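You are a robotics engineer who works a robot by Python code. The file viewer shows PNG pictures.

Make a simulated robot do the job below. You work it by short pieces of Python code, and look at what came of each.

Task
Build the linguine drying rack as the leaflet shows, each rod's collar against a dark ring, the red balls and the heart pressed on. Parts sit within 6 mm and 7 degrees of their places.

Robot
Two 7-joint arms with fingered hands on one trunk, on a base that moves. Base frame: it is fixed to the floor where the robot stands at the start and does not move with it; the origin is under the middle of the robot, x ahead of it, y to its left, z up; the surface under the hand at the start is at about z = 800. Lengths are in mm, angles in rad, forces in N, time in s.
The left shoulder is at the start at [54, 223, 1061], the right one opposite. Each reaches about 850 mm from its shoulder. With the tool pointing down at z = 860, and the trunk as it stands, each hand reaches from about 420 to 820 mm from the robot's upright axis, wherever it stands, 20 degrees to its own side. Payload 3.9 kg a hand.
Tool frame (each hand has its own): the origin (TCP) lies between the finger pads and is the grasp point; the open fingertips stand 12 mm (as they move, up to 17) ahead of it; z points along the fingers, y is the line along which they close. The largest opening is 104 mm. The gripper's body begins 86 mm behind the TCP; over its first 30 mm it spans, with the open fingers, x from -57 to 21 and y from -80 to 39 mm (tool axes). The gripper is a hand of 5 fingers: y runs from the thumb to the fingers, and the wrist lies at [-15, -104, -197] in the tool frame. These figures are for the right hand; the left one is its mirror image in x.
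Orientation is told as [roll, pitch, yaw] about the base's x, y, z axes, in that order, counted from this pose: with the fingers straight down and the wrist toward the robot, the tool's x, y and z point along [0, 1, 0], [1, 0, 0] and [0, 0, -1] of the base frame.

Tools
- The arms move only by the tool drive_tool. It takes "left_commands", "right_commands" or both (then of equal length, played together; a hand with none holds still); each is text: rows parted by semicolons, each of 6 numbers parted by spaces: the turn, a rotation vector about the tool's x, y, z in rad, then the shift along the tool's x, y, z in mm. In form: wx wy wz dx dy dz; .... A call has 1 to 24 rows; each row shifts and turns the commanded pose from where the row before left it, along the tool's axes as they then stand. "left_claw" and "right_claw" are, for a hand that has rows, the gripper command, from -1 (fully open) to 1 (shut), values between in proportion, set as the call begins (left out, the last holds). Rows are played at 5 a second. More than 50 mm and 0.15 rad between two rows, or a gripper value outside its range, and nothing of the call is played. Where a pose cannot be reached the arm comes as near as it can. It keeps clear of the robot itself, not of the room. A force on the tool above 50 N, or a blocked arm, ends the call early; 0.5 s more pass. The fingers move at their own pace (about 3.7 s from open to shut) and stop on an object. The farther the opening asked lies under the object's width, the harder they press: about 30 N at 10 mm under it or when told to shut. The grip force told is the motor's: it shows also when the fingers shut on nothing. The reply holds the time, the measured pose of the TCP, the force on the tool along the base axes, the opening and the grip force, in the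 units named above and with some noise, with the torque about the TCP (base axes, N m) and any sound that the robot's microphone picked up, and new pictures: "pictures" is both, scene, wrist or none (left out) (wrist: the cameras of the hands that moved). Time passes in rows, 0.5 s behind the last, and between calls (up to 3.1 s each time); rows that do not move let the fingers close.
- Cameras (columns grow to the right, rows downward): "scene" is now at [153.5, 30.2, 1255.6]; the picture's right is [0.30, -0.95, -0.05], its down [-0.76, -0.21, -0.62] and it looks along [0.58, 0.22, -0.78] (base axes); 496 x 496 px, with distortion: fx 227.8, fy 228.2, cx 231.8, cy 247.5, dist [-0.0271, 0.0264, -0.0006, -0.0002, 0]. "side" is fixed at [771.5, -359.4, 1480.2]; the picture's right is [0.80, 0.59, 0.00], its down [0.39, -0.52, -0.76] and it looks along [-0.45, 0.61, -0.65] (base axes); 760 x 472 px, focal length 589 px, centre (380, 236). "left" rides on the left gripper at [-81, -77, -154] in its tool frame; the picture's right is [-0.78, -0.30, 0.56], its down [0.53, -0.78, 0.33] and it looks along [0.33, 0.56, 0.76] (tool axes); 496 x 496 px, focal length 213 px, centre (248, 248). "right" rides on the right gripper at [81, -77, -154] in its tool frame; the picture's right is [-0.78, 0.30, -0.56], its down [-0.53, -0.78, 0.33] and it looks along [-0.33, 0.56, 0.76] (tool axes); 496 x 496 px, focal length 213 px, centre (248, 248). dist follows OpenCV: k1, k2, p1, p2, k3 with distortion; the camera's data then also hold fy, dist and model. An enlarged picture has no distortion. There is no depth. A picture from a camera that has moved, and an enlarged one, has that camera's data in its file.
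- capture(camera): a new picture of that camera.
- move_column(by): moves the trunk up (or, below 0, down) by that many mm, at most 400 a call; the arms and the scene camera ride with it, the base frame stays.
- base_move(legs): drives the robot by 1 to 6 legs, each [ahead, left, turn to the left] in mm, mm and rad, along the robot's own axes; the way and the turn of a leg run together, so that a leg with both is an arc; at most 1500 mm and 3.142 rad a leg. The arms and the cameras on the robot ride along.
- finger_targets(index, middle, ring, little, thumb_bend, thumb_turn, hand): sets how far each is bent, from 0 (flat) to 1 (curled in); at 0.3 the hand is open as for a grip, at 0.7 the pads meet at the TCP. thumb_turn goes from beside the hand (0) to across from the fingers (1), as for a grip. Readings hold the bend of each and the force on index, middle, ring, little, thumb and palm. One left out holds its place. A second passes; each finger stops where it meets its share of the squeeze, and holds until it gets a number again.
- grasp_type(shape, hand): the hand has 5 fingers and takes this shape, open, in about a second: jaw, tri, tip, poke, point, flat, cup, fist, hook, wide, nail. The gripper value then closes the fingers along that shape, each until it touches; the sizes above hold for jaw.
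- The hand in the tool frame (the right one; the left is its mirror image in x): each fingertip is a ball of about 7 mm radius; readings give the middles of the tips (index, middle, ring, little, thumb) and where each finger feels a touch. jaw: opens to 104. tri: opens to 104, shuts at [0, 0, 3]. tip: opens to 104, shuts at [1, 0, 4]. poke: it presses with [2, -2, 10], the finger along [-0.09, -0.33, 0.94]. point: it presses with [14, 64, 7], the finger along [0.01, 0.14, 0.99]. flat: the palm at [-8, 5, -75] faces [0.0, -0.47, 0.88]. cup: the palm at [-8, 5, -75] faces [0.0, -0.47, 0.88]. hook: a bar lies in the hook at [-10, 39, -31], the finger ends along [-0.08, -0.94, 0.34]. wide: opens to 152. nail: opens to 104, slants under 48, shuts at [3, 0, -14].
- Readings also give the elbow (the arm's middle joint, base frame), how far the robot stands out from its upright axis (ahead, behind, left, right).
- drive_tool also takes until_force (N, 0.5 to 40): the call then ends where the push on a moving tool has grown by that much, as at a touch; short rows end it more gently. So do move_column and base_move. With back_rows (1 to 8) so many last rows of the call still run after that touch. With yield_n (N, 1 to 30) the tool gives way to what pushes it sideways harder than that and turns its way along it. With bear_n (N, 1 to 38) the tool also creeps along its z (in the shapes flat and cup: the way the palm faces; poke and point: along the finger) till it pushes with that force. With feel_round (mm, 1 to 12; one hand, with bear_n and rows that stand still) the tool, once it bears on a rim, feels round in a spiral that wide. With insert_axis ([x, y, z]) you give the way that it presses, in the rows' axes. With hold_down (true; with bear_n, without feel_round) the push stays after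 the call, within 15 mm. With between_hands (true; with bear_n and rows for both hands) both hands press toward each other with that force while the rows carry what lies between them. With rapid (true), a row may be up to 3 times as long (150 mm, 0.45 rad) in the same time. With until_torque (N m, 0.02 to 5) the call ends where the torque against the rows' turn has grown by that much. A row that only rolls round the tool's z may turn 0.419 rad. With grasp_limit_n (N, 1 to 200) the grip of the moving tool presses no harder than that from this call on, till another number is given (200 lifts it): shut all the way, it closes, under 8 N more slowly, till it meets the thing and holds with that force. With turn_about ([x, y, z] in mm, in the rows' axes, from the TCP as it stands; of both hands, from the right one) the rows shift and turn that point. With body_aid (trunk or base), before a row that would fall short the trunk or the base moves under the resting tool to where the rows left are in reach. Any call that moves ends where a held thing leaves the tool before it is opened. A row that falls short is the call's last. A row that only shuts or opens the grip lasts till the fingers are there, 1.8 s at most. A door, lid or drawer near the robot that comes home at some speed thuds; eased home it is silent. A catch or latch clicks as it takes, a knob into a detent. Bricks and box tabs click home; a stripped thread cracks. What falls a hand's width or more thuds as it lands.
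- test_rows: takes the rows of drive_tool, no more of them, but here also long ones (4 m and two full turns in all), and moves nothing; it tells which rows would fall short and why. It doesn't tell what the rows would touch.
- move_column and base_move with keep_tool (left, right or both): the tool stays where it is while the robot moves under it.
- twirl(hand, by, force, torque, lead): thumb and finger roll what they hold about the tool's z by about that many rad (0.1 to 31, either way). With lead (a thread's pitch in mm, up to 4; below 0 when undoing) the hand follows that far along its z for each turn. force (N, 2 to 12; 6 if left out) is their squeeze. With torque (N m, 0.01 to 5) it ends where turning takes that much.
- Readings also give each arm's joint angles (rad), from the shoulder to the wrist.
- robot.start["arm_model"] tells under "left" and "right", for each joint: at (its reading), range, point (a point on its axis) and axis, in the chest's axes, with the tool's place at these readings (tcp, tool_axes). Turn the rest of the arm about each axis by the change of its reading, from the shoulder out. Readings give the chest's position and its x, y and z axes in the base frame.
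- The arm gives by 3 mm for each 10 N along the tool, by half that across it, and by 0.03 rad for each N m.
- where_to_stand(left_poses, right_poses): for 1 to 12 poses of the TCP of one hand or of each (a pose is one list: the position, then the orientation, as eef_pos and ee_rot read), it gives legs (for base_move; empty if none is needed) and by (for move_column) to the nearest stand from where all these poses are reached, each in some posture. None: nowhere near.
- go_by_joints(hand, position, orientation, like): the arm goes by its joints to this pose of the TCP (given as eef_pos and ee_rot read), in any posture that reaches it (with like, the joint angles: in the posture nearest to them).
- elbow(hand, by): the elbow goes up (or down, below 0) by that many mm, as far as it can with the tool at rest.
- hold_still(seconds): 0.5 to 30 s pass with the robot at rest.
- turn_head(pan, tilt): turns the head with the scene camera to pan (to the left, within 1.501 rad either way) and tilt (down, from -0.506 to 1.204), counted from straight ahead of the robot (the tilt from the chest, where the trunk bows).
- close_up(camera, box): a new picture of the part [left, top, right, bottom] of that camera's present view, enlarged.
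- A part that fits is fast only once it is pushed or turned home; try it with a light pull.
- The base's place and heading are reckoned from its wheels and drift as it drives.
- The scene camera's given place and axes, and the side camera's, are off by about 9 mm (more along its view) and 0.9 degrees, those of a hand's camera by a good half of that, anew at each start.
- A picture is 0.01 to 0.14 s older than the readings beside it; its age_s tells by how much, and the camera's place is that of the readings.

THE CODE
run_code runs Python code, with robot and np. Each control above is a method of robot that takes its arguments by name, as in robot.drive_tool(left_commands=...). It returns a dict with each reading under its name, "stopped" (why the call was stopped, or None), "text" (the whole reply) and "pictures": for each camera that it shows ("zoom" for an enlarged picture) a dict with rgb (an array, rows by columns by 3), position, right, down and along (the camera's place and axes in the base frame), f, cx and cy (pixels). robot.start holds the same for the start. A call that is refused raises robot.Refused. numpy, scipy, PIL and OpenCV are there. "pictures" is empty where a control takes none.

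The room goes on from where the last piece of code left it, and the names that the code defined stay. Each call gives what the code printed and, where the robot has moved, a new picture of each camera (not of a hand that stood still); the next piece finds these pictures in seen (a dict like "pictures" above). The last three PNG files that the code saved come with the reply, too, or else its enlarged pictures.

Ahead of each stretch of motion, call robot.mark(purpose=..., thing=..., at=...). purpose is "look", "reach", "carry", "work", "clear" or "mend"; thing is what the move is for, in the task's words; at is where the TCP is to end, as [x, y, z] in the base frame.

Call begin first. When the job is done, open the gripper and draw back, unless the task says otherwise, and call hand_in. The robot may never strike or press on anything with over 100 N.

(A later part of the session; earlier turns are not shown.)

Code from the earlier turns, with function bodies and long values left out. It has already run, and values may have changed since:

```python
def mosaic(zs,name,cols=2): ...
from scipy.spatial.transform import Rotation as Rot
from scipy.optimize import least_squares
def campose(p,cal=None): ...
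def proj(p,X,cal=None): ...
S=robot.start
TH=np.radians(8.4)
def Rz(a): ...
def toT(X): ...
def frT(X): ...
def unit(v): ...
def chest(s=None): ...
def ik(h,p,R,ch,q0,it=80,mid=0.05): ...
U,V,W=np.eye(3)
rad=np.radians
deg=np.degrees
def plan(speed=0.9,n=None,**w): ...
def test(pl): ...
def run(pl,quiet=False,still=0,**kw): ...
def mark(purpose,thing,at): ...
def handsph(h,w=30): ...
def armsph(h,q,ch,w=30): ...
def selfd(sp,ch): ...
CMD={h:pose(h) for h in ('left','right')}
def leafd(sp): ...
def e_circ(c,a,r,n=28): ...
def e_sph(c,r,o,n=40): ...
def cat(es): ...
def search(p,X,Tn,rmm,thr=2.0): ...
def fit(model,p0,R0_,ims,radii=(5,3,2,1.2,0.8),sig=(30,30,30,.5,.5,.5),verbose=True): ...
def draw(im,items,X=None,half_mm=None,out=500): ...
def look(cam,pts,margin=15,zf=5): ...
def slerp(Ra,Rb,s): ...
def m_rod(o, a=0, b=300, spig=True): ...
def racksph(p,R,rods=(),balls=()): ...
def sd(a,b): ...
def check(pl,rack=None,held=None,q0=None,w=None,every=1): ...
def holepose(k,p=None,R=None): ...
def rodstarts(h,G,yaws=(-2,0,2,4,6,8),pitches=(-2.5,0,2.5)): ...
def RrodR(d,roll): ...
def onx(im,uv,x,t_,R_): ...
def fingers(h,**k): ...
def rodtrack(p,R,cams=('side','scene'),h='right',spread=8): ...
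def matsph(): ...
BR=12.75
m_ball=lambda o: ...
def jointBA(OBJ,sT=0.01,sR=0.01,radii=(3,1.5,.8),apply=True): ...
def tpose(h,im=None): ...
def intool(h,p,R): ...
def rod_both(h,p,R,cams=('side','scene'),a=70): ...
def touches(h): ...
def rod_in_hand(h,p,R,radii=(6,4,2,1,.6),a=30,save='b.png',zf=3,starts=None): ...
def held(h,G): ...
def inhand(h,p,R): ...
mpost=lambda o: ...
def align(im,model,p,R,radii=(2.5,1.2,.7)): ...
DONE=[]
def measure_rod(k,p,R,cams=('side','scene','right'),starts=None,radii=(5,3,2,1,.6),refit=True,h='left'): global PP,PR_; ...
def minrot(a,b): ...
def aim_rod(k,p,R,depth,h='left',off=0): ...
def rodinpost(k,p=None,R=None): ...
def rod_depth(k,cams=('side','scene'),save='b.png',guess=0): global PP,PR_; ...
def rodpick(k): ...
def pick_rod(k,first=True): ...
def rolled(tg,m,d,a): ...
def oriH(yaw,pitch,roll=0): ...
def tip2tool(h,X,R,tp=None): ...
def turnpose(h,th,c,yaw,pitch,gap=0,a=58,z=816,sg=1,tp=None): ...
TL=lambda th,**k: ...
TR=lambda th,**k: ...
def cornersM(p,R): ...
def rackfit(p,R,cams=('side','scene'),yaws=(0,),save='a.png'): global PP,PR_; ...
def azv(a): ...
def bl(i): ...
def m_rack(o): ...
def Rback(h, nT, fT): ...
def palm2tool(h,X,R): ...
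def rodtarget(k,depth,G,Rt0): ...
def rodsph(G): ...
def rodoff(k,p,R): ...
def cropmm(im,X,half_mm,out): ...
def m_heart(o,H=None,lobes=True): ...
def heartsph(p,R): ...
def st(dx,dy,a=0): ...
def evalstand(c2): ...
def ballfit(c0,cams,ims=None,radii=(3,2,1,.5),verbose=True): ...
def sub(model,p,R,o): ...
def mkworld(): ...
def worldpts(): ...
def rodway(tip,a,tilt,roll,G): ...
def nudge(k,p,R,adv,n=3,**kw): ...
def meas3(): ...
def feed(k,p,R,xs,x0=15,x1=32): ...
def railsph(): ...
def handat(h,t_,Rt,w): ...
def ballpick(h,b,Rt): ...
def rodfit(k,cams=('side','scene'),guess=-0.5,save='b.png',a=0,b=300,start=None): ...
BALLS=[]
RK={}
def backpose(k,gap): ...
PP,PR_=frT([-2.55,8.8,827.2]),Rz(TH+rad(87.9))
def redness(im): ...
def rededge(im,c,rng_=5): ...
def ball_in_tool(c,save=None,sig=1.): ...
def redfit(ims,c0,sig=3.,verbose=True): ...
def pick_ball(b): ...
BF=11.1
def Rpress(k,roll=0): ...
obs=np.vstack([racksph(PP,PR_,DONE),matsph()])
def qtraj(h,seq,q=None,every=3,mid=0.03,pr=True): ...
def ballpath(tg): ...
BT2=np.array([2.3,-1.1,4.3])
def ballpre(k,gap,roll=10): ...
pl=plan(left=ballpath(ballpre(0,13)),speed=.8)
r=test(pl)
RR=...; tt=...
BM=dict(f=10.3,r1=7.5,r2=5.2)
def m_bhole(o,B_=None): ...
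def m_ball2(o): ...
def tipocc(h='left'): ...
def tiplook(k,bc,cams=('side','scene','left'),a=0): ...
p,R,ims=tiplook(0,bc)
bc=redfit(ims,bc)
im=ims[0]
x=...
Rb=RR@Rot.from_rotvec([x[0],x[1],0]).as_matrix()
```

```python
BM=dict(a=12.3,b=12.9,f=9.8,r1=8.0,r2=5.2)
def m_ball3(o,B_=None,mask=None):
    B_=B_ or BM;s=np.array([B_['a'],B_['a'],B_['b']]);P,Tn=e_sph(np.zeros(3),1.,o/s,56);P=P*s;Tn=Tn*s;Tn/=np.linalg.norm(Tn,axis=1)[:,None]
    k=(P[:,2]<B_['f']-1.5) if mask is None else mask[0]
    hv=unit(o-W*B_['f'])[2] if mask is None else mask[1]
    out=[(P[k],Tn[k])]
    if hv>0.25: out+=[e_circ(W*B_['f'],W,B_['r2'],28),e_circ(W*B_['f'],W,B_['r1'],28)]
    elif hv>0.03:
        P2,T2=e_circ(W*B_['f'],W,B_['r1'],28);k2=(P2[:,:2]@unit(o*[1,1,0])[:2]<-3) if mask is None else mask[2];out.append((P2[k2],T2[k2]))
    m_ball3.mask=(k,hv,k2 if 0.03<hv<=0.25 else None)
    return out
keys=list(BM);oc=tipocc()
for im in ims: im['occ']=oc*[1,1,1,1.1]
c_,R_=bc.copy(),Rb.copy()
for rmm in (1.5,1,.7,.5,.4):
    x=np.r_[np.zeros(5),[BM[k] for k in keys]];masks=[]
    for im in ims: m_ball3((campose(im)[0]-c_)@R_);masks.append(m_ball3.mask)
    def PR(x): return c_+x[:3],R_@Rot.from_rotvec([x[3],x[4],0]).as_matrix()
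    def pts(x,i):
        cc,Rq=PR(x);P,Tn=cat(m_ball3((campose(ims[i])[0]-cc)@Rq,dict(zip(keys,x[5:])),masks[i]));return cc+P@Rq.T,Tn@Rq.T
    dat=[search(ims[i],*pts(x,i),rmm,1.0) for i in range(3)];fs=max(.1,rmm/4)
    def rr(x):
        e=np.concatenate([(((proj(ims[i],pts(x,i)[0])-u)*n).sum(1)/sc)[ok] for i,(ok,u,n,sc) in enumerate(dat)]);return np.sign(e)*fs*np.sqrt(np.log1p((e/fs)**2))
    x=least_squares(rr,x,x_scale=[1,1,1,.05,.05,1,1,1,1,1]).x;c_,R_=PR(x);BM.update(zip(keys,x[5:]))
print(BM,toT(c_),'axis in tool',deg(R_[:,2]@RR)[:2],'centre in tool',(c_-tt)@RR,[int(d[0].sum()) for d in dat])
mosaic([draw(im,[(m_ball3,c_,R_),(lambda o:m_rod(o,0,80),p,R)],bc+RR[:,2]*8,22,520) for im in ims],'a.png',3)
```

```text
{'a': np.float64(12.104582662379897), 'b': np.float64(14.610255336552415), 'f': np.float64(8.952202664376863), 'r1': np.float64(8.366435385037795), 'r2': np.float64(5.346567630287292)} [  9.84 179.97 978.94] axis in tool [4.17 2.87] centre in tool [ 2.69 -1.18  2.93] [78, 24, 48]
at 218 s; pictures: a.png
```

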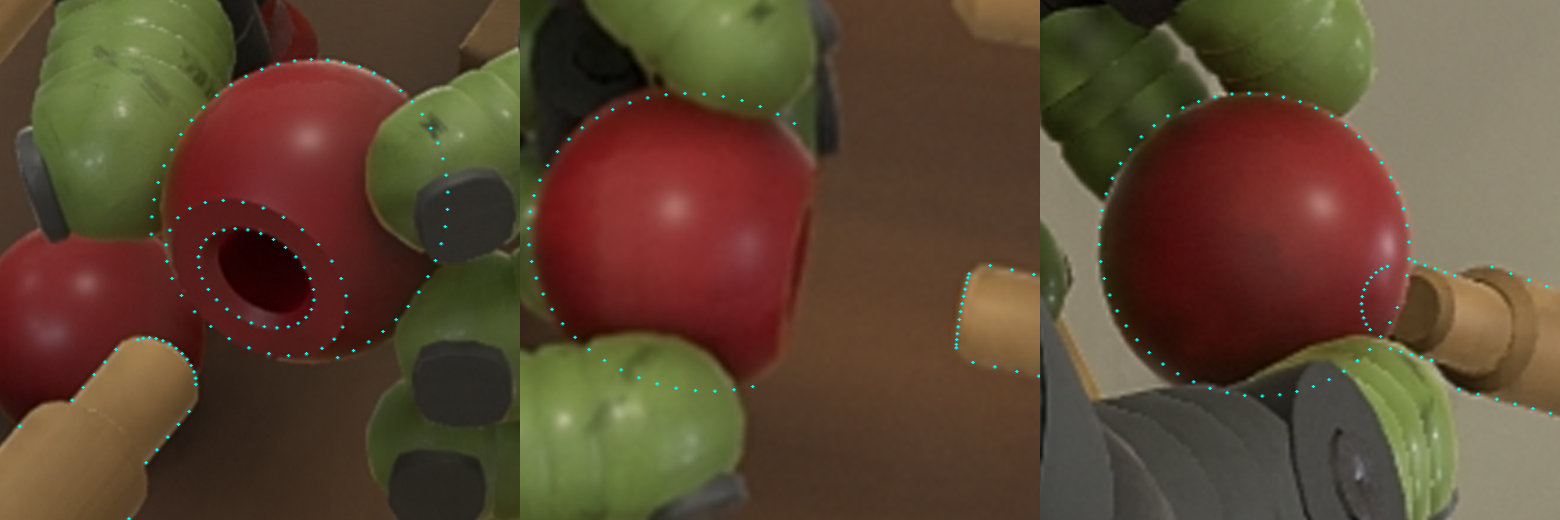

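```python
imr=look('right',bc,25,6);imr['occ']=np.vstack([oc*[1,1,1,1.1],racksph(PP,PR_,DONE)]);ims4=ims+[imr]
def ballshape(ims,c_,R_,free=True,radii=(1.5,1.2,1,.7,.5,.4),ssig=1.0):
    n_=len(ims);sh=np.zeros((n_,3))
    for i,im in enumerate(ims):
        sh[i]=fit(m_ball3,c_,R_,[im],(2.5,1.5,1),sig=(1,1,1,1e-5,1e-5,1e-5),verbose=False)[0]-c_
    for rmm in radii:
        B0=np.array([BM[k] for k in keys]);x=np.r_[np.zeros(5),B0,sh.ravel()];masks=[]
        for im in ims: m_ball3((campose(im)[0]-c_)@R_);masks.append(m_ball3.mask)
        def PR(x): return c_+x[:3],R_@Rot.from_rotvec([x[3],x[4],0]).as_matrix()
        def pts(x,i):
            cc,Rq=PR(x);cc=cc+x[10+3*i:13+3*i];P,Tn=cat(m_ball3((campose(ims[i])[0]-cc)@Rq,dict(zip(keys,x[5:10])),masks[i]));return cc+P@Rq.T,Tn@Rq.T
        dat=[search(ims[i],*pts(x,i),rmm,1.0) for i in range(n_)];fs=max(.1,rmm/4)
        wts=np.repeat([.2 if im['cam']=='right' else 1 for im in ims],3)
        def rr(x):
            e=np.concatenate([(((proj(ims[i],pts(x,i)[0])-u)*n).sum(1)/sc)[ok] for i,(ok,u,n,sc) in enumerate(dat)])
            return np.r_[np.sign(e)*fs*np.sqrt(np.log1p((e/fs)**2)),x[10:]*.15/ssig*wts,(x[5:10]-B0)*(.01 if free else 100)]
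        x=least_squares(rr,x,x_scale=[1,1,1,.05,.05]+[1]*(5+3*n_)).x;c_,R_=PR(x);sh=x[10:].reshape(-1,3)
        if free: BM.update(zip(keys,x[5:10]))
    print('  n',[int(d[0].sum()) for d in dat],'shifts',(sh@Rz(TH)).round(1).tolist())
    return c_,R_,sh
BM.update(a=12.4,b=13.0,f=9.8,r1=8.1,r2=5.2)
c_,R_,sh=ballshape(ims4,bc.copy(),Rb.copy())
print(BM,toT(c_),'axis in tool',deg(R_[:,2]@RR)[:2],'centre in tool',(c_-tt)@RR)
flat=lambda o:[e_circ(W*BM['f'],W,BM['r1'],20)]
mosaic([draw(im,[(m_ball3,c_+s,R_),(flat,c_+s,R_)],bc+RR[:,2]*3,19,520) for im,s in zip(ims4,sh)],'a.png',2)
```

```text
n [86, 36, 45, 38] shifts [[0.4, -0.0, 0.1], [0.3, 0.2, 0.2], [-1.0, 0.0, 0.3], [0.4, -0.1, 0.3]]
{'a': np.float64(12.475494931661261), 'b': np.float64(13.017971116626127), 'f': np.float64(9.985121824893097), 'r1': np.float64(8.16480271063942), 'r2': np.float64(5.242002568050424)} [  9.84 181.04 978.7 ] axis in tool [2.76 2.25] centre in tool [ 2.92 -1.28  1.86]
at 218 s; pictures: a.png
```

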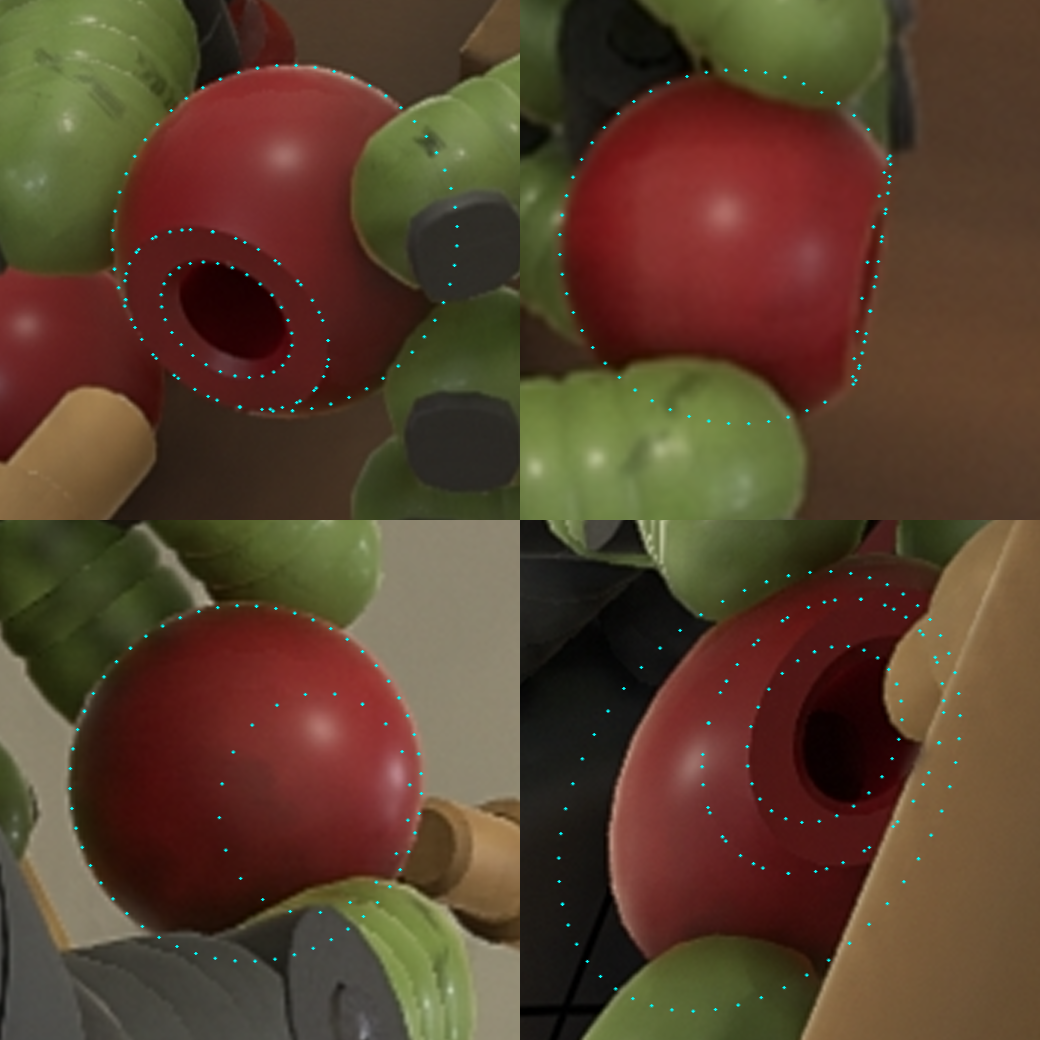

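```python
RK[0]=(p,R);BAX=unit([rad(3.2),rad(2.6),1])
def balloff(k,c,ax):
    p,R=RK[k];d=R[:,2];e=c+ax*BM['f']-p;s=unit(np.cross(d,W))
    print('ball mouth gap %.1f  side(+u) %.2f up %.2f | axis side %.1f up %.1f'%(e@d,e@s,e@np.cross(s,d),deg(ax@s),deg(ax@np.cross(s,d))));return e-d*(e@d),e@d
def aim_ball(k,c,ax,gap):
    p,R=RK[k];d=R[:,2];Rg=minrot(ax,-d);cc,Rc=CMD['left'];return p+d*(BM['f']+gap)+Rg@(cc-c),Rg@Rc
def ballmeas(k,cams=('side','scene','left'),orient=False,a=0):
    tt,RR=tpose('left');c=tt+RR@BC_;Rb=RR@minrot(W,BAX)
    p,R,ims=tiplook(k,c,cams,a);RK[k]=(p,R)
    c=redfit(ims[:2],c,verbose=False)
    c,Rb=fit(m_ball3,c,Rb,ims[:2],(1.5,1,.6,.4),sig=(5,5,5)+((.1,.1) if orient else (.01,.01))+(1e-4,))
    print('  in tool',(c-tt)@RR,deg(Rb[:,2]@RR)[:2]);balloff(k,c,Rb[:,2])
    mosaic([draw(im,[(m_ball3,c,Rb),(lambda o:m_rod(o,0,80),p,R)],c+Rb[:,2]*10,26,520) for im in ims],'a.png',3)
    return c,Rb[:,2]
BC_=(c_+sh[:2].mean(0)-tt)@RR;bc=tt+RR@BC_;ax=RR@BAX;balloff(0,bc,ax)
d=RK[0][1][:,2];cr,Rr=CMD['right']
pl=plan(left=[aim_ball(0,bc,ax,4.5)],right=[(cr+d*3,Rr)],n=4)
run(pl)
cr,Rr=CMD['right']
run({'right':[(cr+d*x,Rr) for x in np.arange(1.5,12,1.5)]},until_force=1.5);touches('right')
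bc,ax=ballmeas(0,orient=True)
```

```text
ball mouth gap 14.3  side(+u) 1.68 up 0.41 | axis side 3.4 up -2.4
t 220.4 stopped: None
  > left joints allow a turn about the tool's z of: [5.934, -1.222]
  > right joints allow a turn about the tool's z of: [6.283, -2.094]
  left T [  7.26 174.03 979.5 ] err [-0.38 -1.79  1.01] [ 0.05 -0.02  0.44] F [-0.28  0.14  0.  ] M [-0.02  0.02  0.  ]
    w 13.4 gf 5.6 ff [3.1, 2.3, 0.0, 0.0, 5.0, 0.0] q [ 0.77  1.09 -1.71  1.84  1.04  0.81  1.31] elb [-173.  586. 1134.]
  right T [ 12.92 -78.6  980.  ] err [-3.59  1.56 -1.13] [ 0.09 -0.53 -0.25] F [-0.14  0.42  0.1 ] M [-0.03  0.03 -0.04]
    w 96.1 gf 0.0 ff [0.0, 0.0, 0.0, 0.0, 0.0, 0.1] q [ 0.93  1.04 -1.92  2.02 -1.32 -0.95 -2.38] elb [-292. -408. 1143.]
t 222.4 stopped: stopped in row 7 (right hand): the force on the tool changed by as much as was asked; the commanded pose now lies on the row's line, as far along as the tool got
  > right joints allow a turn about the tool's z of: [6.283, -2.094]
  > stopped in row 7 (right hand): the force on the tool changed by as much as was asked; the commanded pose now lies on the row's line, as far along as the tool got
  right T [ 13.88 -70.05 981.7 ] err [-3.31 -0.37  0.57] [-0.12 -0.53 -0.14] F [ 1.34 -1.21 -0.5 ] M [-0.01 -0.02  0.06]
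    w 96.1 gf 0.0 ff [0.0, 0.0, 0.1, 0.0, 0.0, 1.4] q [ 0.95  1.03 -1.94  2.03 -1.3  -0.96 -2.41] elb [-284. -405. 1147.]
[[11.5, 96.0, -25.4], [-10.9, 106.3, -19.8], [-32.3, 98.2, -23.5], [-54.9, 76.0, -36.1], [40.2, 56.4, -47.3]] []
  fit [('side', 48, 0.17), ('scene', 58, 0.11)] d [-0.59  0.19 -0.38] [-0.05 -0.07  0.  ]
  shifts [[-0.2, -0.3, -0.2], [-0.0, 0.1, 0.1], [0.1, -0.0, 0.7]] [[0.0, -0.1, 0.0], [-0.0, 0.0, 0.1], [-0.2, 0.0, 0.2]]
  fit [('side', 70, 0.06), ('scene', 36, 0.22)] d [ 0.23 -0.4   0.2 ] [ 2.26 -0.05 -0.  ]
  in tool [ 4.11 -0.21  3.35] [3.14 0.34]
ball mouth gap 4.4  side(+u) -1.88 up -1.04 | axis side -2.2 up -0.6
at 222 s; pictures: scene, right, left, side, a.png
```

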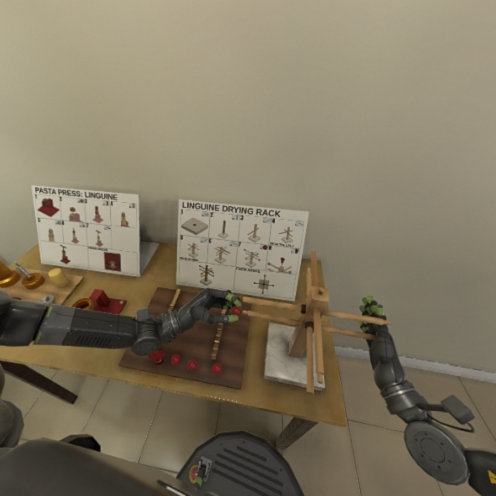

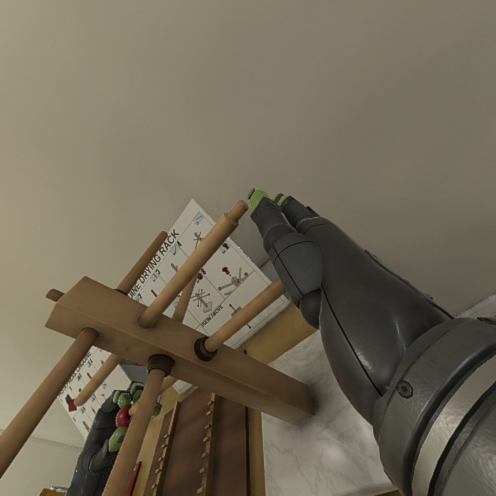

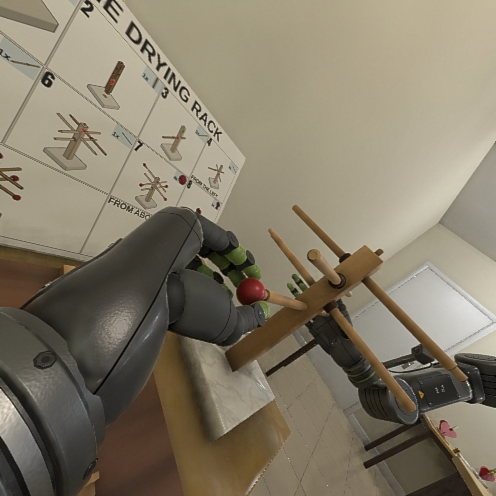

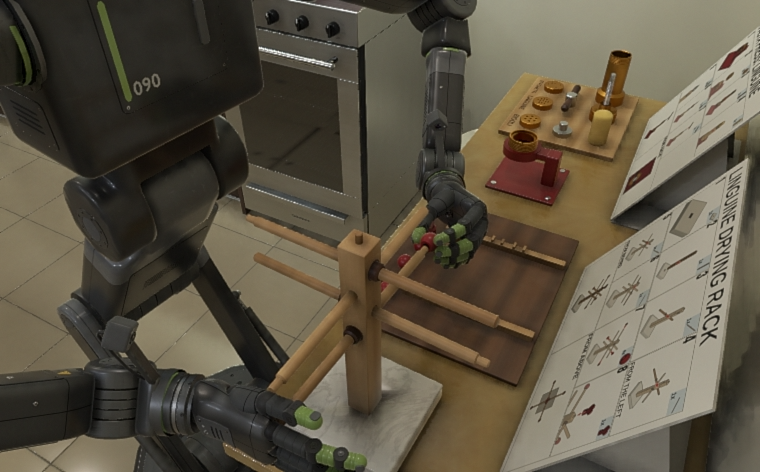

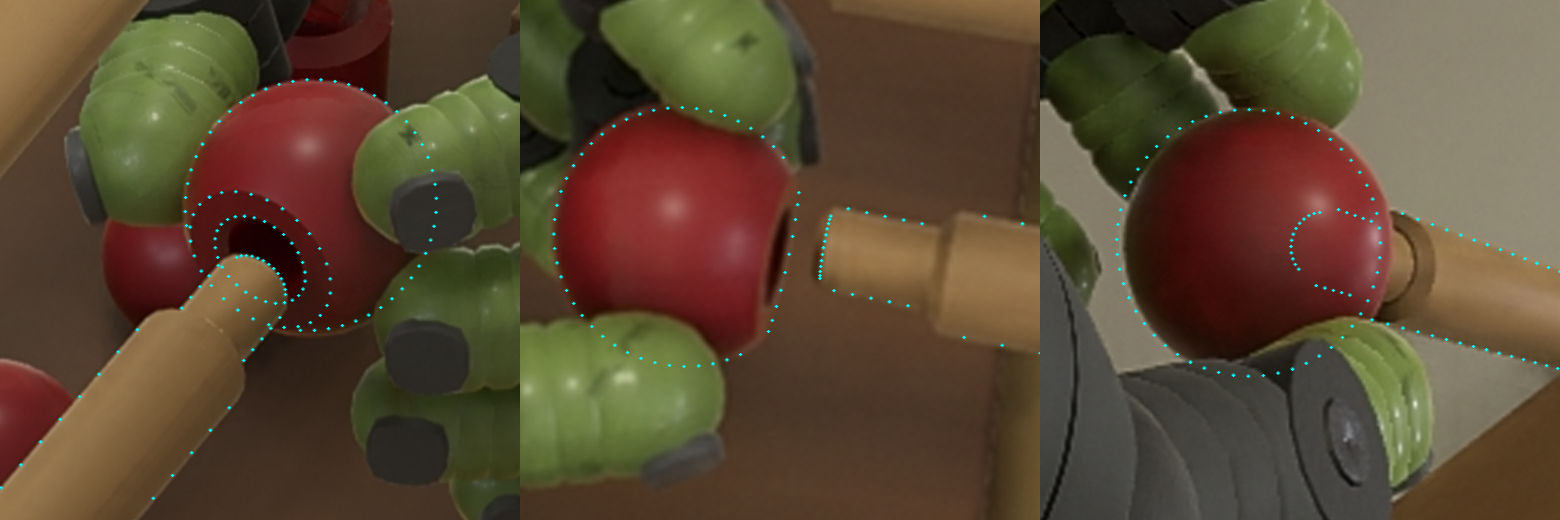

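```python
axm=unit(ax+tpose('left')[1]@BAX);bc2=bc+[0,0,.25]
mark('work','red ball 1',aim_ball(0,bc2,axm,-12)[0])
r=run({'left':[aim_ball(0,bc2,axm,g) for g in (3.5,1.5,0,-1.5,-3,-4.5,-6)]},until_force=2.5);touches('left');print(np.array(S['right_force'])@Rz(TH),S['right_finger forces'])
bc,ax=ballmeas(0,a=14)
```

```text
t 224.2 stopped: None
  > left joints allow a turn about the tool's z of: [5.934, -1.222]
  left T [  7.78 163.85 979.7 ] err [-0.61 -1.59  0.54] [ 0.02 -0.    0.42] F [-0.45 -0.34  1.2 ] M [-0.01  0.    0.03]
    w 13.4 gf 5.1 ff [3.2, 2.2, 0.0, 0.0, 5.2, 0.0] q [ 0.75  1.07 -1.69  1.85  1.08  0.8   1.26] elb [-169.  583. 1127.]
[[-5.9, 13.9, 4.3], [11.2, 15.1, 3.7], [28.2, 7.9, -0.9], [43.0, 10.2, -12.3], [-0.7, -19.0, 4.2]] ['left_touch: [[-4.7, 9.4, 3.7], [8.9, 9.7, 4.1], -, -, [1.8, -13.3, 2.9]]']
[-0.12 -1.5   0.2 ] [0.1, 0.0, 0.0, 0.0, 0.0, 1.2]
  fit [('side', 25, 0.14), ('scene', 35, 0.23)] d [0.18 0.21 0.  ] [-0.01 -0.01  0.  ]
  shifts [[0.0, -0.0, 0.1], [-0.0, 0.0, 0.1], [0.9, -0.1, 1.5]] [[0.0, -0.0, 0.1], [-0.0, 0.0, 0.1], [-0.1, 0.0, 0.1]]
  fit [('side', 55, 0.14), ('scene', 28, 0.32)] d [-0.42 -0.34  1.1 ] [ 0.2  -0.14  0.  ]
  in tool [ 4.76 -1.94  3.27] [3.05 2.4 ]
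ball mouth gap -6.0  side(+u) -0.30 up -1.14 | axis side 0.8 up 0.2
at 224 s; pictures: scene, left, side, a.png
```

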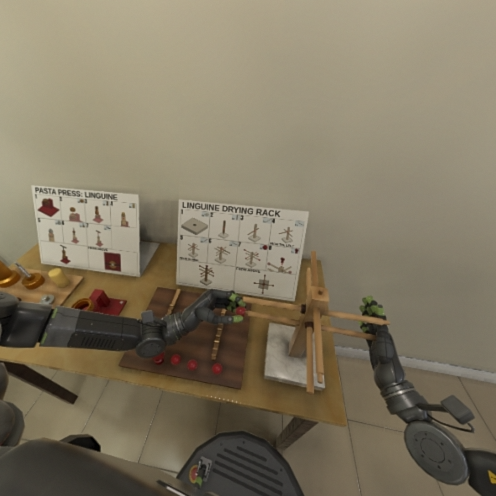

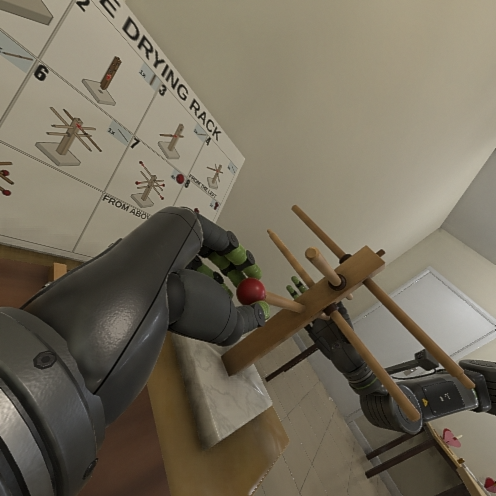

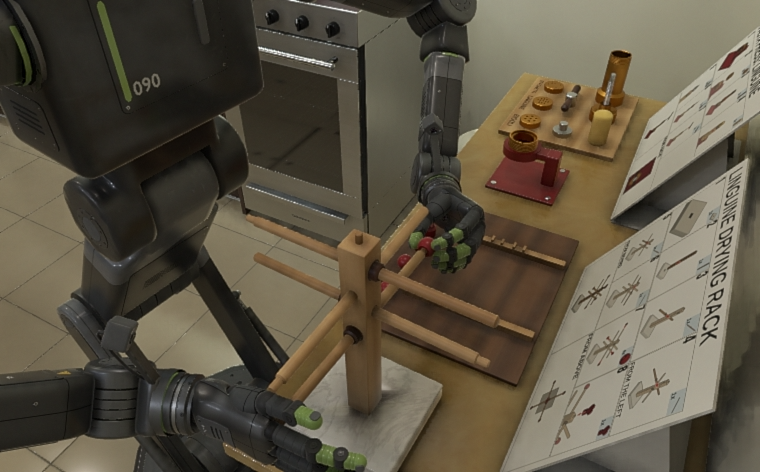

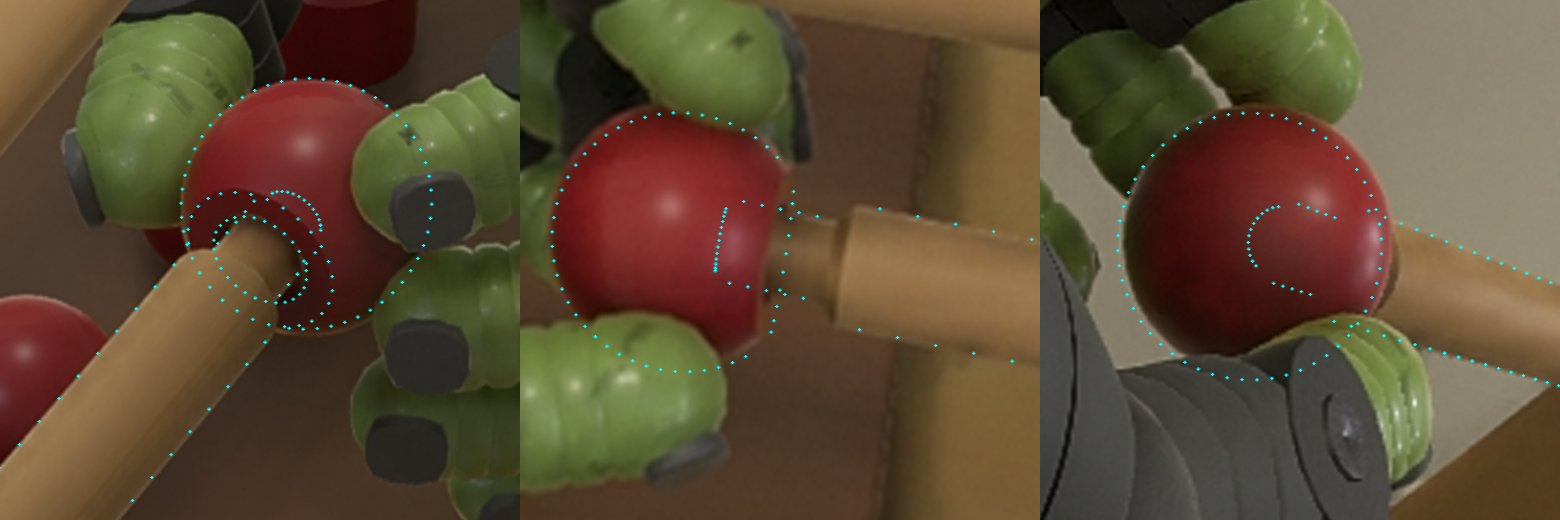

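```python
def ballview(k,cams=('side','scene','left'),name='a.png'):
    p,R=RK[k];X=p-R[:,2]*6;Y=holepose(k)[0]
    mosaic([draw(look(c,X,25,{'side':6,'scene':6}.get(c,3.5)),[],X,26,420) for c in cams]+[draw(look(c,Y,25,{'side':6,'scene':6}.get(c,3.5)),[],Y,26,420) for c in ('side','scene','right')],name,3)
d=RK[0][1][:,2];c,Rc=CMD['left']
r=run({'left':[(c-d*x,Rc) for x in (2,4,5.5,7,8,9,10)]},until_force=6);touches('left');print(np.array(S['right_force'])@Rz(TH),S['right_finger forces'])
tt,RR=tpose('left');ball_in_tool(tt+RR@BT2);ballview(0)
```

```text
t 226.2 stopped: None
  > left joints allow a turn about the tool's z of: [5.934, -1.047]
  > heard: snap
  left T [  6.63 156.74 980.1 ] err [-1.13  1.28  0.92] [ 0.02 -0.    0.42] F [-0.25  3.78  0.4 ] M [ 0.01 -0.02  0.01]
    w 16.3 gf 7.4 ff [4.7, 2.9, 0.0, 0.1, 7.1, 0.0] q [ 0.74  1.05 -1.67  1.86  1.1   0.78  1.23] elb [-172.  582. 1121.]
[[-4.4, 14.8, 4.2], [11.2, 15.1, 3.7], [28.2, 7.9, -0.9], [43.0, 10.2, -12.3], [1.7, -17.6, 3.5]] ['left_touch: [[-3.5, 9.3, 2.9], [10.0, 9.4, 4.5], -, -, [1.6, -11.9, 1.0]]']
[-1.23 -2.85  0.4 ] [0.0, 0.0, 0.0, 0.0, 0.0, 2.6]
  red [('left', 18, -0.35)] d [ 0.92  0.63 -0.74]
  in tool [ 3.15 -0.38  3.55] by pose [ 2.3 -1.1  4.3]
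at 226 s; pictures: scene, left, side, a.png
```

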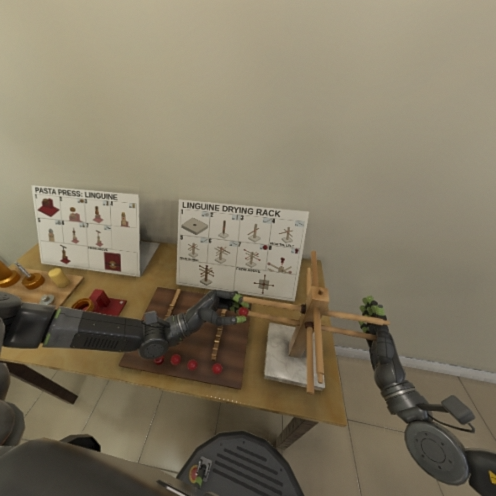

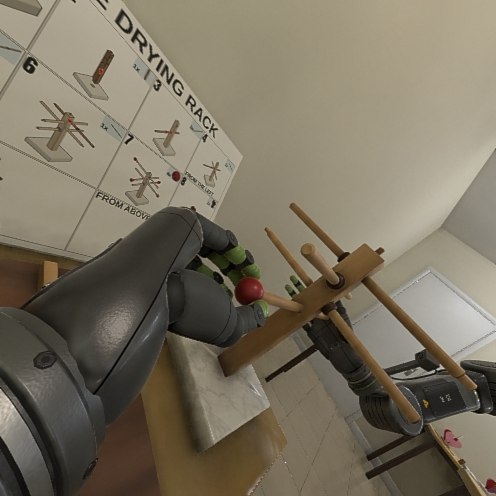

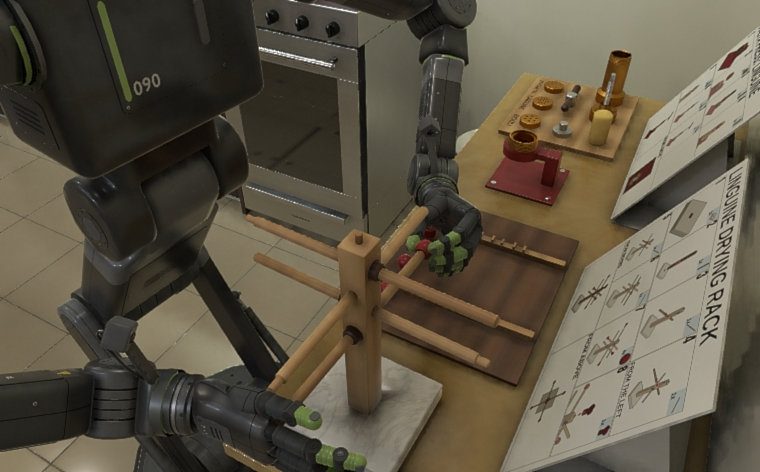

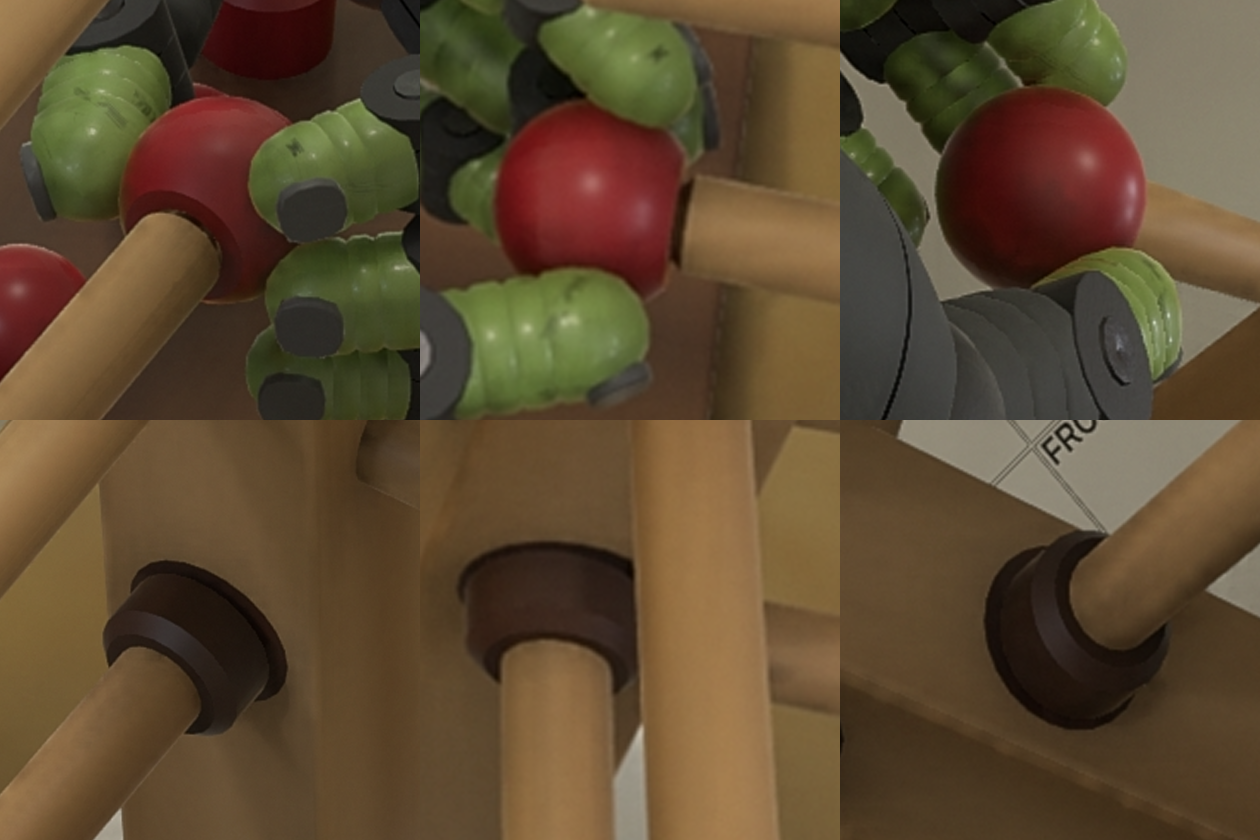

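```python
c,Rc=CMD['left']
r=run({'left':[(c+d*x,Rc) for x in (2,3.7,4.8)]});touches('left');print(np.array(S['right_force'])@Rz(TH),S['right_finger forces'])
ballview(0)
```

```text
t 227.4 stopped: None
  > left joints allow a turn about the tool's z of: [5.934, -1.222]
  left T [  6.72 158.04 980.6 ] err [-1.34 -2.21  1.43] [ 0.02 -0.    0.42] F [-0.09 -2.01  0.  ] M [-0.05  0.04  0.04]
    w 15.0 gf 4.2 ff [3.4, 2.8, 0.0, 0.0, 5.6, 0.0] q [ 0.74  1.06 -1.68  1.86  1.1   0.78  1.24] elb [-170.  584. 1123.]
[[-5.8, 14.1, 3.5], [10.5, 16.1, 5.2], [28.2, 7.9, -0.9], [43.0, 10.2, -12.3], [1.7, -17.6, 3.5]] ['left_touch: [[-3.8, 9.7, 4.1], [9.5, 10.0, 5.0], -, -, [2.0, -12.8, 2.3]]']
[ 0.35 -1.06 -0.3 ] [0.1, 0.1, 0.0, 0.1, 0.0, 1.0]
at 227 s; pictures: scene, side, a.png
```

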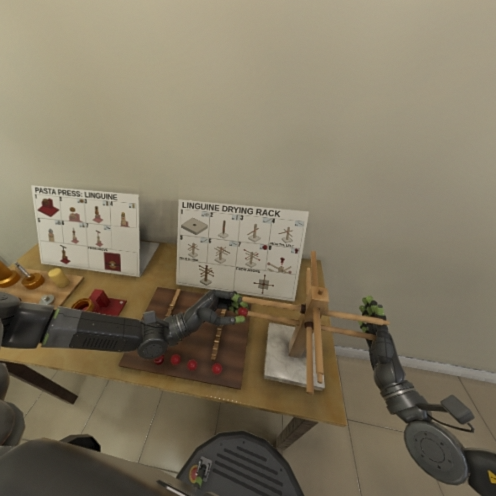

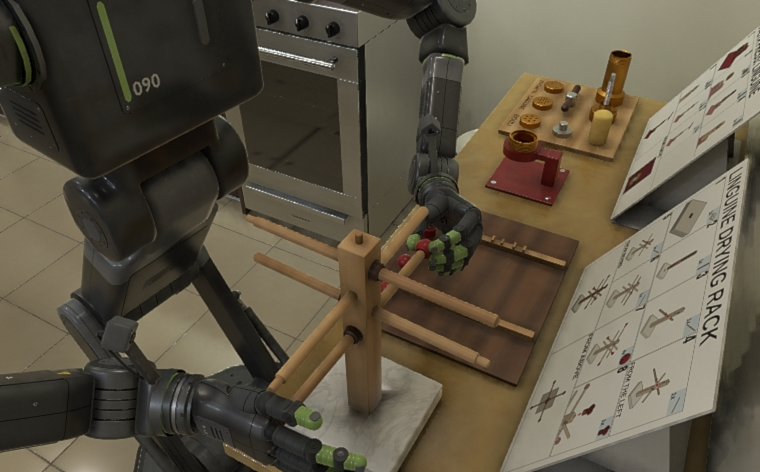

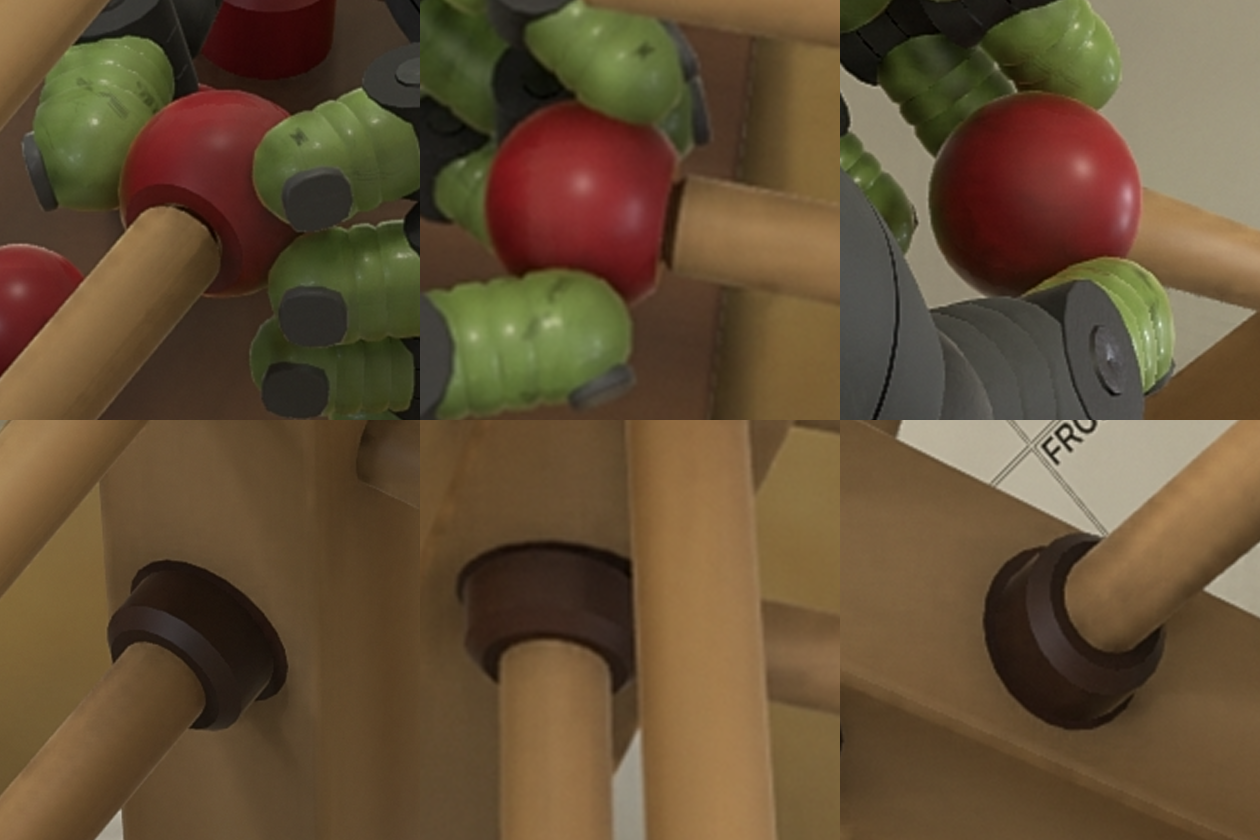

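```python
BALLS=[0]
ch=chest()
def yawT(R): return deg(np.arctan2(R[1,0],R[0,0])-TH)
def evalturn(h,y0,y1,pitch,pre,th0=-2,p1=None):
    q=np.array(S[h+'_joint angles']);o=[];p1=pitch if p1 is None else p1
    ths=np.linspace(th0,92,12);seq=[turnpose(h,th,PP,y0+(y1-y0)*th/90,pitch+(p1-pitch)*th/90,a=53,z=813) for th in ths]
    q,mx,m0,e0=qtraj(h,plan(**{h:pre+[seq[0]]})[h],q,pr=False)
    for th,w_ in zip(ths,seq):
        q,e,mm,P=ik(h,*w_,ch,q,14,.03);sp=armsph(h,q,ch,0)
        o.append((e,mm,sd(sp,racksph(PP,Rz(rad(th-th0))@PR_,DONE,BALLS)),sd(sp,matsph()),leafd(sp),selfd(sp,ch)))
    o=np.array(o);print(h,pitch,p1,y0,y1,'pre e%.0f m%.2f | e%.0f'%(e0,m0,o[:,0].max()),'m %.2f rack %.0f mat %.0f leaf %.0f self %.0f'%tuple(o[:,1:].min(0)),q.round(2))
cl,Rl=CMD['left'];cr,Rr=CMD['right']
for pitch in (25,30):
    for y0,y1 in ((-80,-55),(-85,-70),(-90,-90)): evalturn('left',y0,y1,pitch,[(cl+d*30,Rl)])
for pitch in (28,35,42):
    for y0,y1 in ((50,55),(60,60),(70,65),(75,75)): evalturn('right',y0,y1,pitch,[(cr-d*50,Rr)])
```

```text
left 25 25 -80 -55 pre e0 m0.68 | e0 m 0.47 rack 26 mat 39 leaf 53 self 71 [ 0.38  0.81 -1.36  2.04 -0.42 -0.5   1.13]
left 25 25 -85 -70 pre e0 m0.68 | e0 m 0.55 rack 27 mat 37 leaf 52 self 99 [ 0.7   0.85 -1.64  1.96 -0.4  -0.23  1.21]
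left 25 25 -90 -90 pre e0 m0.68 | e0 m 0.72 rack 30 mat 40 leaf 52 self 129 [ 0.89  0.81 -1.75  1.8  -0.7   0.2   1.49]
left 30 30 -80 -55 pre e0 m0.68 | e0 m 0.51 rack 42 mat 29 leaf 53 self 71 [ 0.08  0.75 -1.04  2.01 -0.38 -0.33  0.89]
left 30 30 -85 -70 pre e0 m0.68 | e0 m 0.59 rack 43 mat 30 leaf 52 self 107 [ 0.45  0.85 -1.36  1.92 -0.34 -0.1   1.01]
left 30 30 -90 -90 pre e0 m0.68 | e0 m 0.76 rack 44 mat 33 leaf 52 self 137 [ 0.74  0.83 -1.58  1.75 -0.55  0.3   1.26]
right 28 28 50 55 pre e0 m0.06 | e0 m 0.12 rack 50 mat 218 leaf 116 self 99 [ 1.12  0.81 -1.97  1.5  -2.56 -0.33 -2.62]
right 28 28 60 60 pre e0 m0.17 | e0 m 0.17 rack 45 mat 218 leaf 114 self 116 [ 1.21  0.76 -2.1   1.44 -2.58 -0.45 -2.57]
right 28 28 70 65 pre e0 m0.12 | e0 m 0.15 rack 39 mat 218 leaf 112 self 139 [ 1.27  0.71 -2.2   1.38 -2.61 -0.55 -2.52]
right 28 28 75 75 pre e0 m0.09 | e0 m 0.11 rack 35 mat 219 leaf 108 self 151 [ 1.33  0.6  -2.33  1.22 -2.68 -0.77 -2.44]
right 35 35 50 55 pre e0 m0.02 | e0 m 0.06 rack 56 mat 222 leaf 117 self 116 [ 1.    0.82 -1.86  1.44 -2.58 -0.47 -2.67]
right 35 35 60 60 pre e0 m0.12 | e0 m 0.13 rack 51 mat 222 leaf 115 self 133 [ 1.1   0.78 -2.    1.37 -2.58 -0.58 -2.62]
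right 35 35 70 65 pre e0 m0.12 | e0 m 0.13 rack 45 mat 222 leaf 113 self 156 [ 1.17  0.72 -2.11  1.3  -2.61 -0.69 -2.57]
right 35 35 75 75 pre e0 m0.08 | e0 m 0.10 rack 42 mat 222 leaf 109 self 168 [ 1.23  0.61 -2.25  1.13 -2.67 -0.91 -2.48]
right 42 42 50 55 pre e3 m0.02 | e0 m 0.03 rack 60 mat 224 leaf 118 self 135 [ 0.9   0.81 -1.78  1.36 -2.58 -0.63 -2.71]
right 42 42 60 60 pre e0 m0.09 | e0 m 0.09 rack 55 mat 224 leaf 116 self 152 [ 1.    0.76 -1.93  1.28 -2.58 -0.74 -2.66]
right 42 42 70 65 pre e0 m0.12 | e0 m 0.13 rack 50 mat 224 leaf 114 self 174 [ 1.07  0.71 -2.04  1.2  -2.59 -0.84 -2.61]
right 42 42 75 75 pre e0 m0.09 | e0 m 0.10 rack 48 mat 224 leaf 110 self 186 [ 1.14  0.6  -2.18  1.01 -2.65 -1.06 -2.51]
at 227 s; pictures: none, as the robot has not moved
```

```python
_hs0=handsph
def handsph(h,w=30):
    if w is not None and w<0:   # flat
        s=[(-15,-104,-197,58),(-15,-72,-154,42),(-15,-52,-127,36),(-15,-28,-110,28),(-35,0,-92,18),(0,0,-92,18),(20,-15,-88,16),(30,12,-70,13),(36,35,-58,10),(40,56,-47,8),(86,-86,-166,26),(50,-80,-160,14),(55,-100,-185,12)]
        for a,b in (((13,20,-72),(11.5,96,-25)),((-8,22,-72),(-11,106,-20)),((-28,20,-72),(-32,98,-23)),((-48,15,-75),(-55,76,-36))):
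            s+=[tuple(np.array(a)*(1-f)+np.array(b)*f)+(9,) for f in (0,.25,.5,.75,1)]
        s=np.array(s,float)
        if h=='left': s[:,0]*=-1
        return s
    return _hs0(h,w)
def TLc(th,c,**k): return turnpose('left',th,c,-80+20*th/90,28,**k)
def TRc(th,c,**k): return turnpose('right',th,c,60-5*th/90,30,**k)
th0=(yawT(PR_)+45)%90-45;print(th0)
hl=TLc(th0,PP,gap=14,a=66,z=858);hr=TRc(th0,PP,gap=16,a=75,z=858)
wl=[(cl+d*28,Rl),(frT([45,195,935]),slerp(Rl,hl[1],.45)),(frT([85,150,875]),slerp(Rl,hl[1],.92)),hl]
wr=[(cr-d*30,Rr),(frT([-20,-125,925]),slerp(Rr,hr[1],.3)),(frT([-80,-115,865]),slerp(Rr,hr[1],.85)),hr]
pl=plan(left=wl,right=wr);obs=np.vstack([racksph(PP,PR_,DONE,BALLS),matsph()])
check(pl,obs,w={'left':32,'right':-1})
test({'left':pl['left'][::2]+[TLc(t,PP,a=53,z=813) for t in (0,15,30,45,60,75,92)],'right':pl['right'][::2]+[TRc(t,PP,a=53,z=813) for t in (0,15,30,45,60,75,92)]});
```

```text
-2.0999999999999943
0 l [9.0, 178.0, 979.0] e0 m0.68 self188 leaf164 low878 rack3 | r [13.0, -89.0, 982.0] e0 m0.50 self136 leaf214 low907 rack8 arms309
1 l [16.0, 192.0, 975.0] e0 m0.73 self201 leaf155 low879 rack12 | r [6.0, -113.0, 973.0] e0 m0.54 self159 leaf232 low900 rack30 arms345
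2 l [22.0, 193.0, 968.0] e0 m0.78 self206 leaf147 low881 rack17 | r [-1.0, -119.0, 960.0] e0 m0.61 self177 leaf235 low888 rack31 arms349
3 l [27.0, 194.0, 961.0] e0 m0.82 self210 leaf140 low885 rack23 | r [-8.0, -122.0, 946.0] e0 m0.66 self180 leaf235 low879 rack29 arms344
4 l [32.0, 195.0, 954.0] e0 m0.85 self213 leaf134 low889 rack30 | r [-15.0, -124.0, 934.0] e0 m0.71 self178 leaf234 low872 rack23 arms336
5 l [37.0, 195.0, 947.0] e0 m0.88 self216 leaf128 low894 rack34 | r [-22.0, -125.0, 922.0] e0 m0.74 self175 leaf232 low867 rack15 arms326
6 l [42.0, 195.0, 939.0] e0 m0.91 self218 leaf123 low899 rack39 | r [-30.0, -125.0, 912.0] e0 m0.73 self171 leaf230 low866 rack4 arms315
7 l [48.0, 195.0, 930.0] e0 m0.93 self220 leaf117 low904 rack46 | r [-37.0, -124.0, 903.0] e0 m0.63 self168 leaf228 low866 rack-1 arms303
8 l [54.0, 192.0, 922.0] e0 m0.95 self220 leaf112 low898 rack53 | r [-44.0, -124.0, 894.0] e0 m0.54 self166 leaf227 low867 rack3 arms290
9 l [60.0, 188.0, 913.0] e0 m0.95 self220 leaf107 low888 rack57 | r [-51.0, -123.0, 886.0] e0 m0.45 self163 leaf225 low871 rack3 arms275
10 l [65.0, 183.0, 904.0] e0 m0.94 self220 leaf102 low879 rack58 | r [-58.0, -121.0, 878.0] e0 m0.38 self159 leaf225 low876 rack6 arms260
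11 l [71.0, 175.0, 894.0] e0 m0.93 self219 leaf95 low869 rack54 | r [-66.0, -119.0, 872.0] e0 m0.30 self155 leaf226 low883 rack10 arms244
12 l [78.0, 164.0, 884.0] e0 m0.91 self220 leaf87 low860 rack52 | r [-74.0, -117.0, 867.0] e0 m0.24 self150 leaf229 low891 rack19 arms226
13 l [86.0, 146.0, 873.0] e0 m0.89 self222 leaf77 low849 rack55 | r [-83.0, -113.0, 864.0] e0 m0.18 self143 leaf234 low897 rack25 arms202
14 l [93.0, 110.0, 866.0] e0 m0.86 self226 leaf70 low843 rack53 | r [-92.0, -92.0, 862.0] e0 m0.17 self122 leaf237 low902 rack26 arms159
15 l [96.0, 86.0, 863.0] e0 m0.84 self231 leaf66 low839 rack28 | r [-99.0, -74.0, 861.0] e0 m0.17 self105 leaf241 low907 rack18 arms138
16 l [98.0, 74.0, 861.0] e0 m0.84 self230 leaf64 low838 rack16 | r [-102.0, -66.0, 861.0] e0 m0.17 self97 leaf243 low909 rack15 arms130
{'left': array([ 1.09,  0.68, -1.73,  1.46, -0.3 ,  0.33,  1.35]), 'right': array([ 0.86,  1.19, -1.78,  2.03, -2.69, -0.21, -2.8 ])}
every row is in reach
left fingertips at the last pose, as now bent (base frame): [[430.0, 34.0, 820.0], [445.0, 44.0, 820.0], [452.0, 62.0, 820.0], [462.0, 73.0, 832.0], [417.0, 61.0, 806.0]]
right fingertips at the last pose, as now bent (base frame): [[581.0, -29.0, 886.0], [607.0, -30.0, 886.0], [621.0, -48.0, 885.0], [631.0, -80.0, 885.0], [536.0, -57.0, 885.0]]
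at 227 s; pictures: scene, side
```

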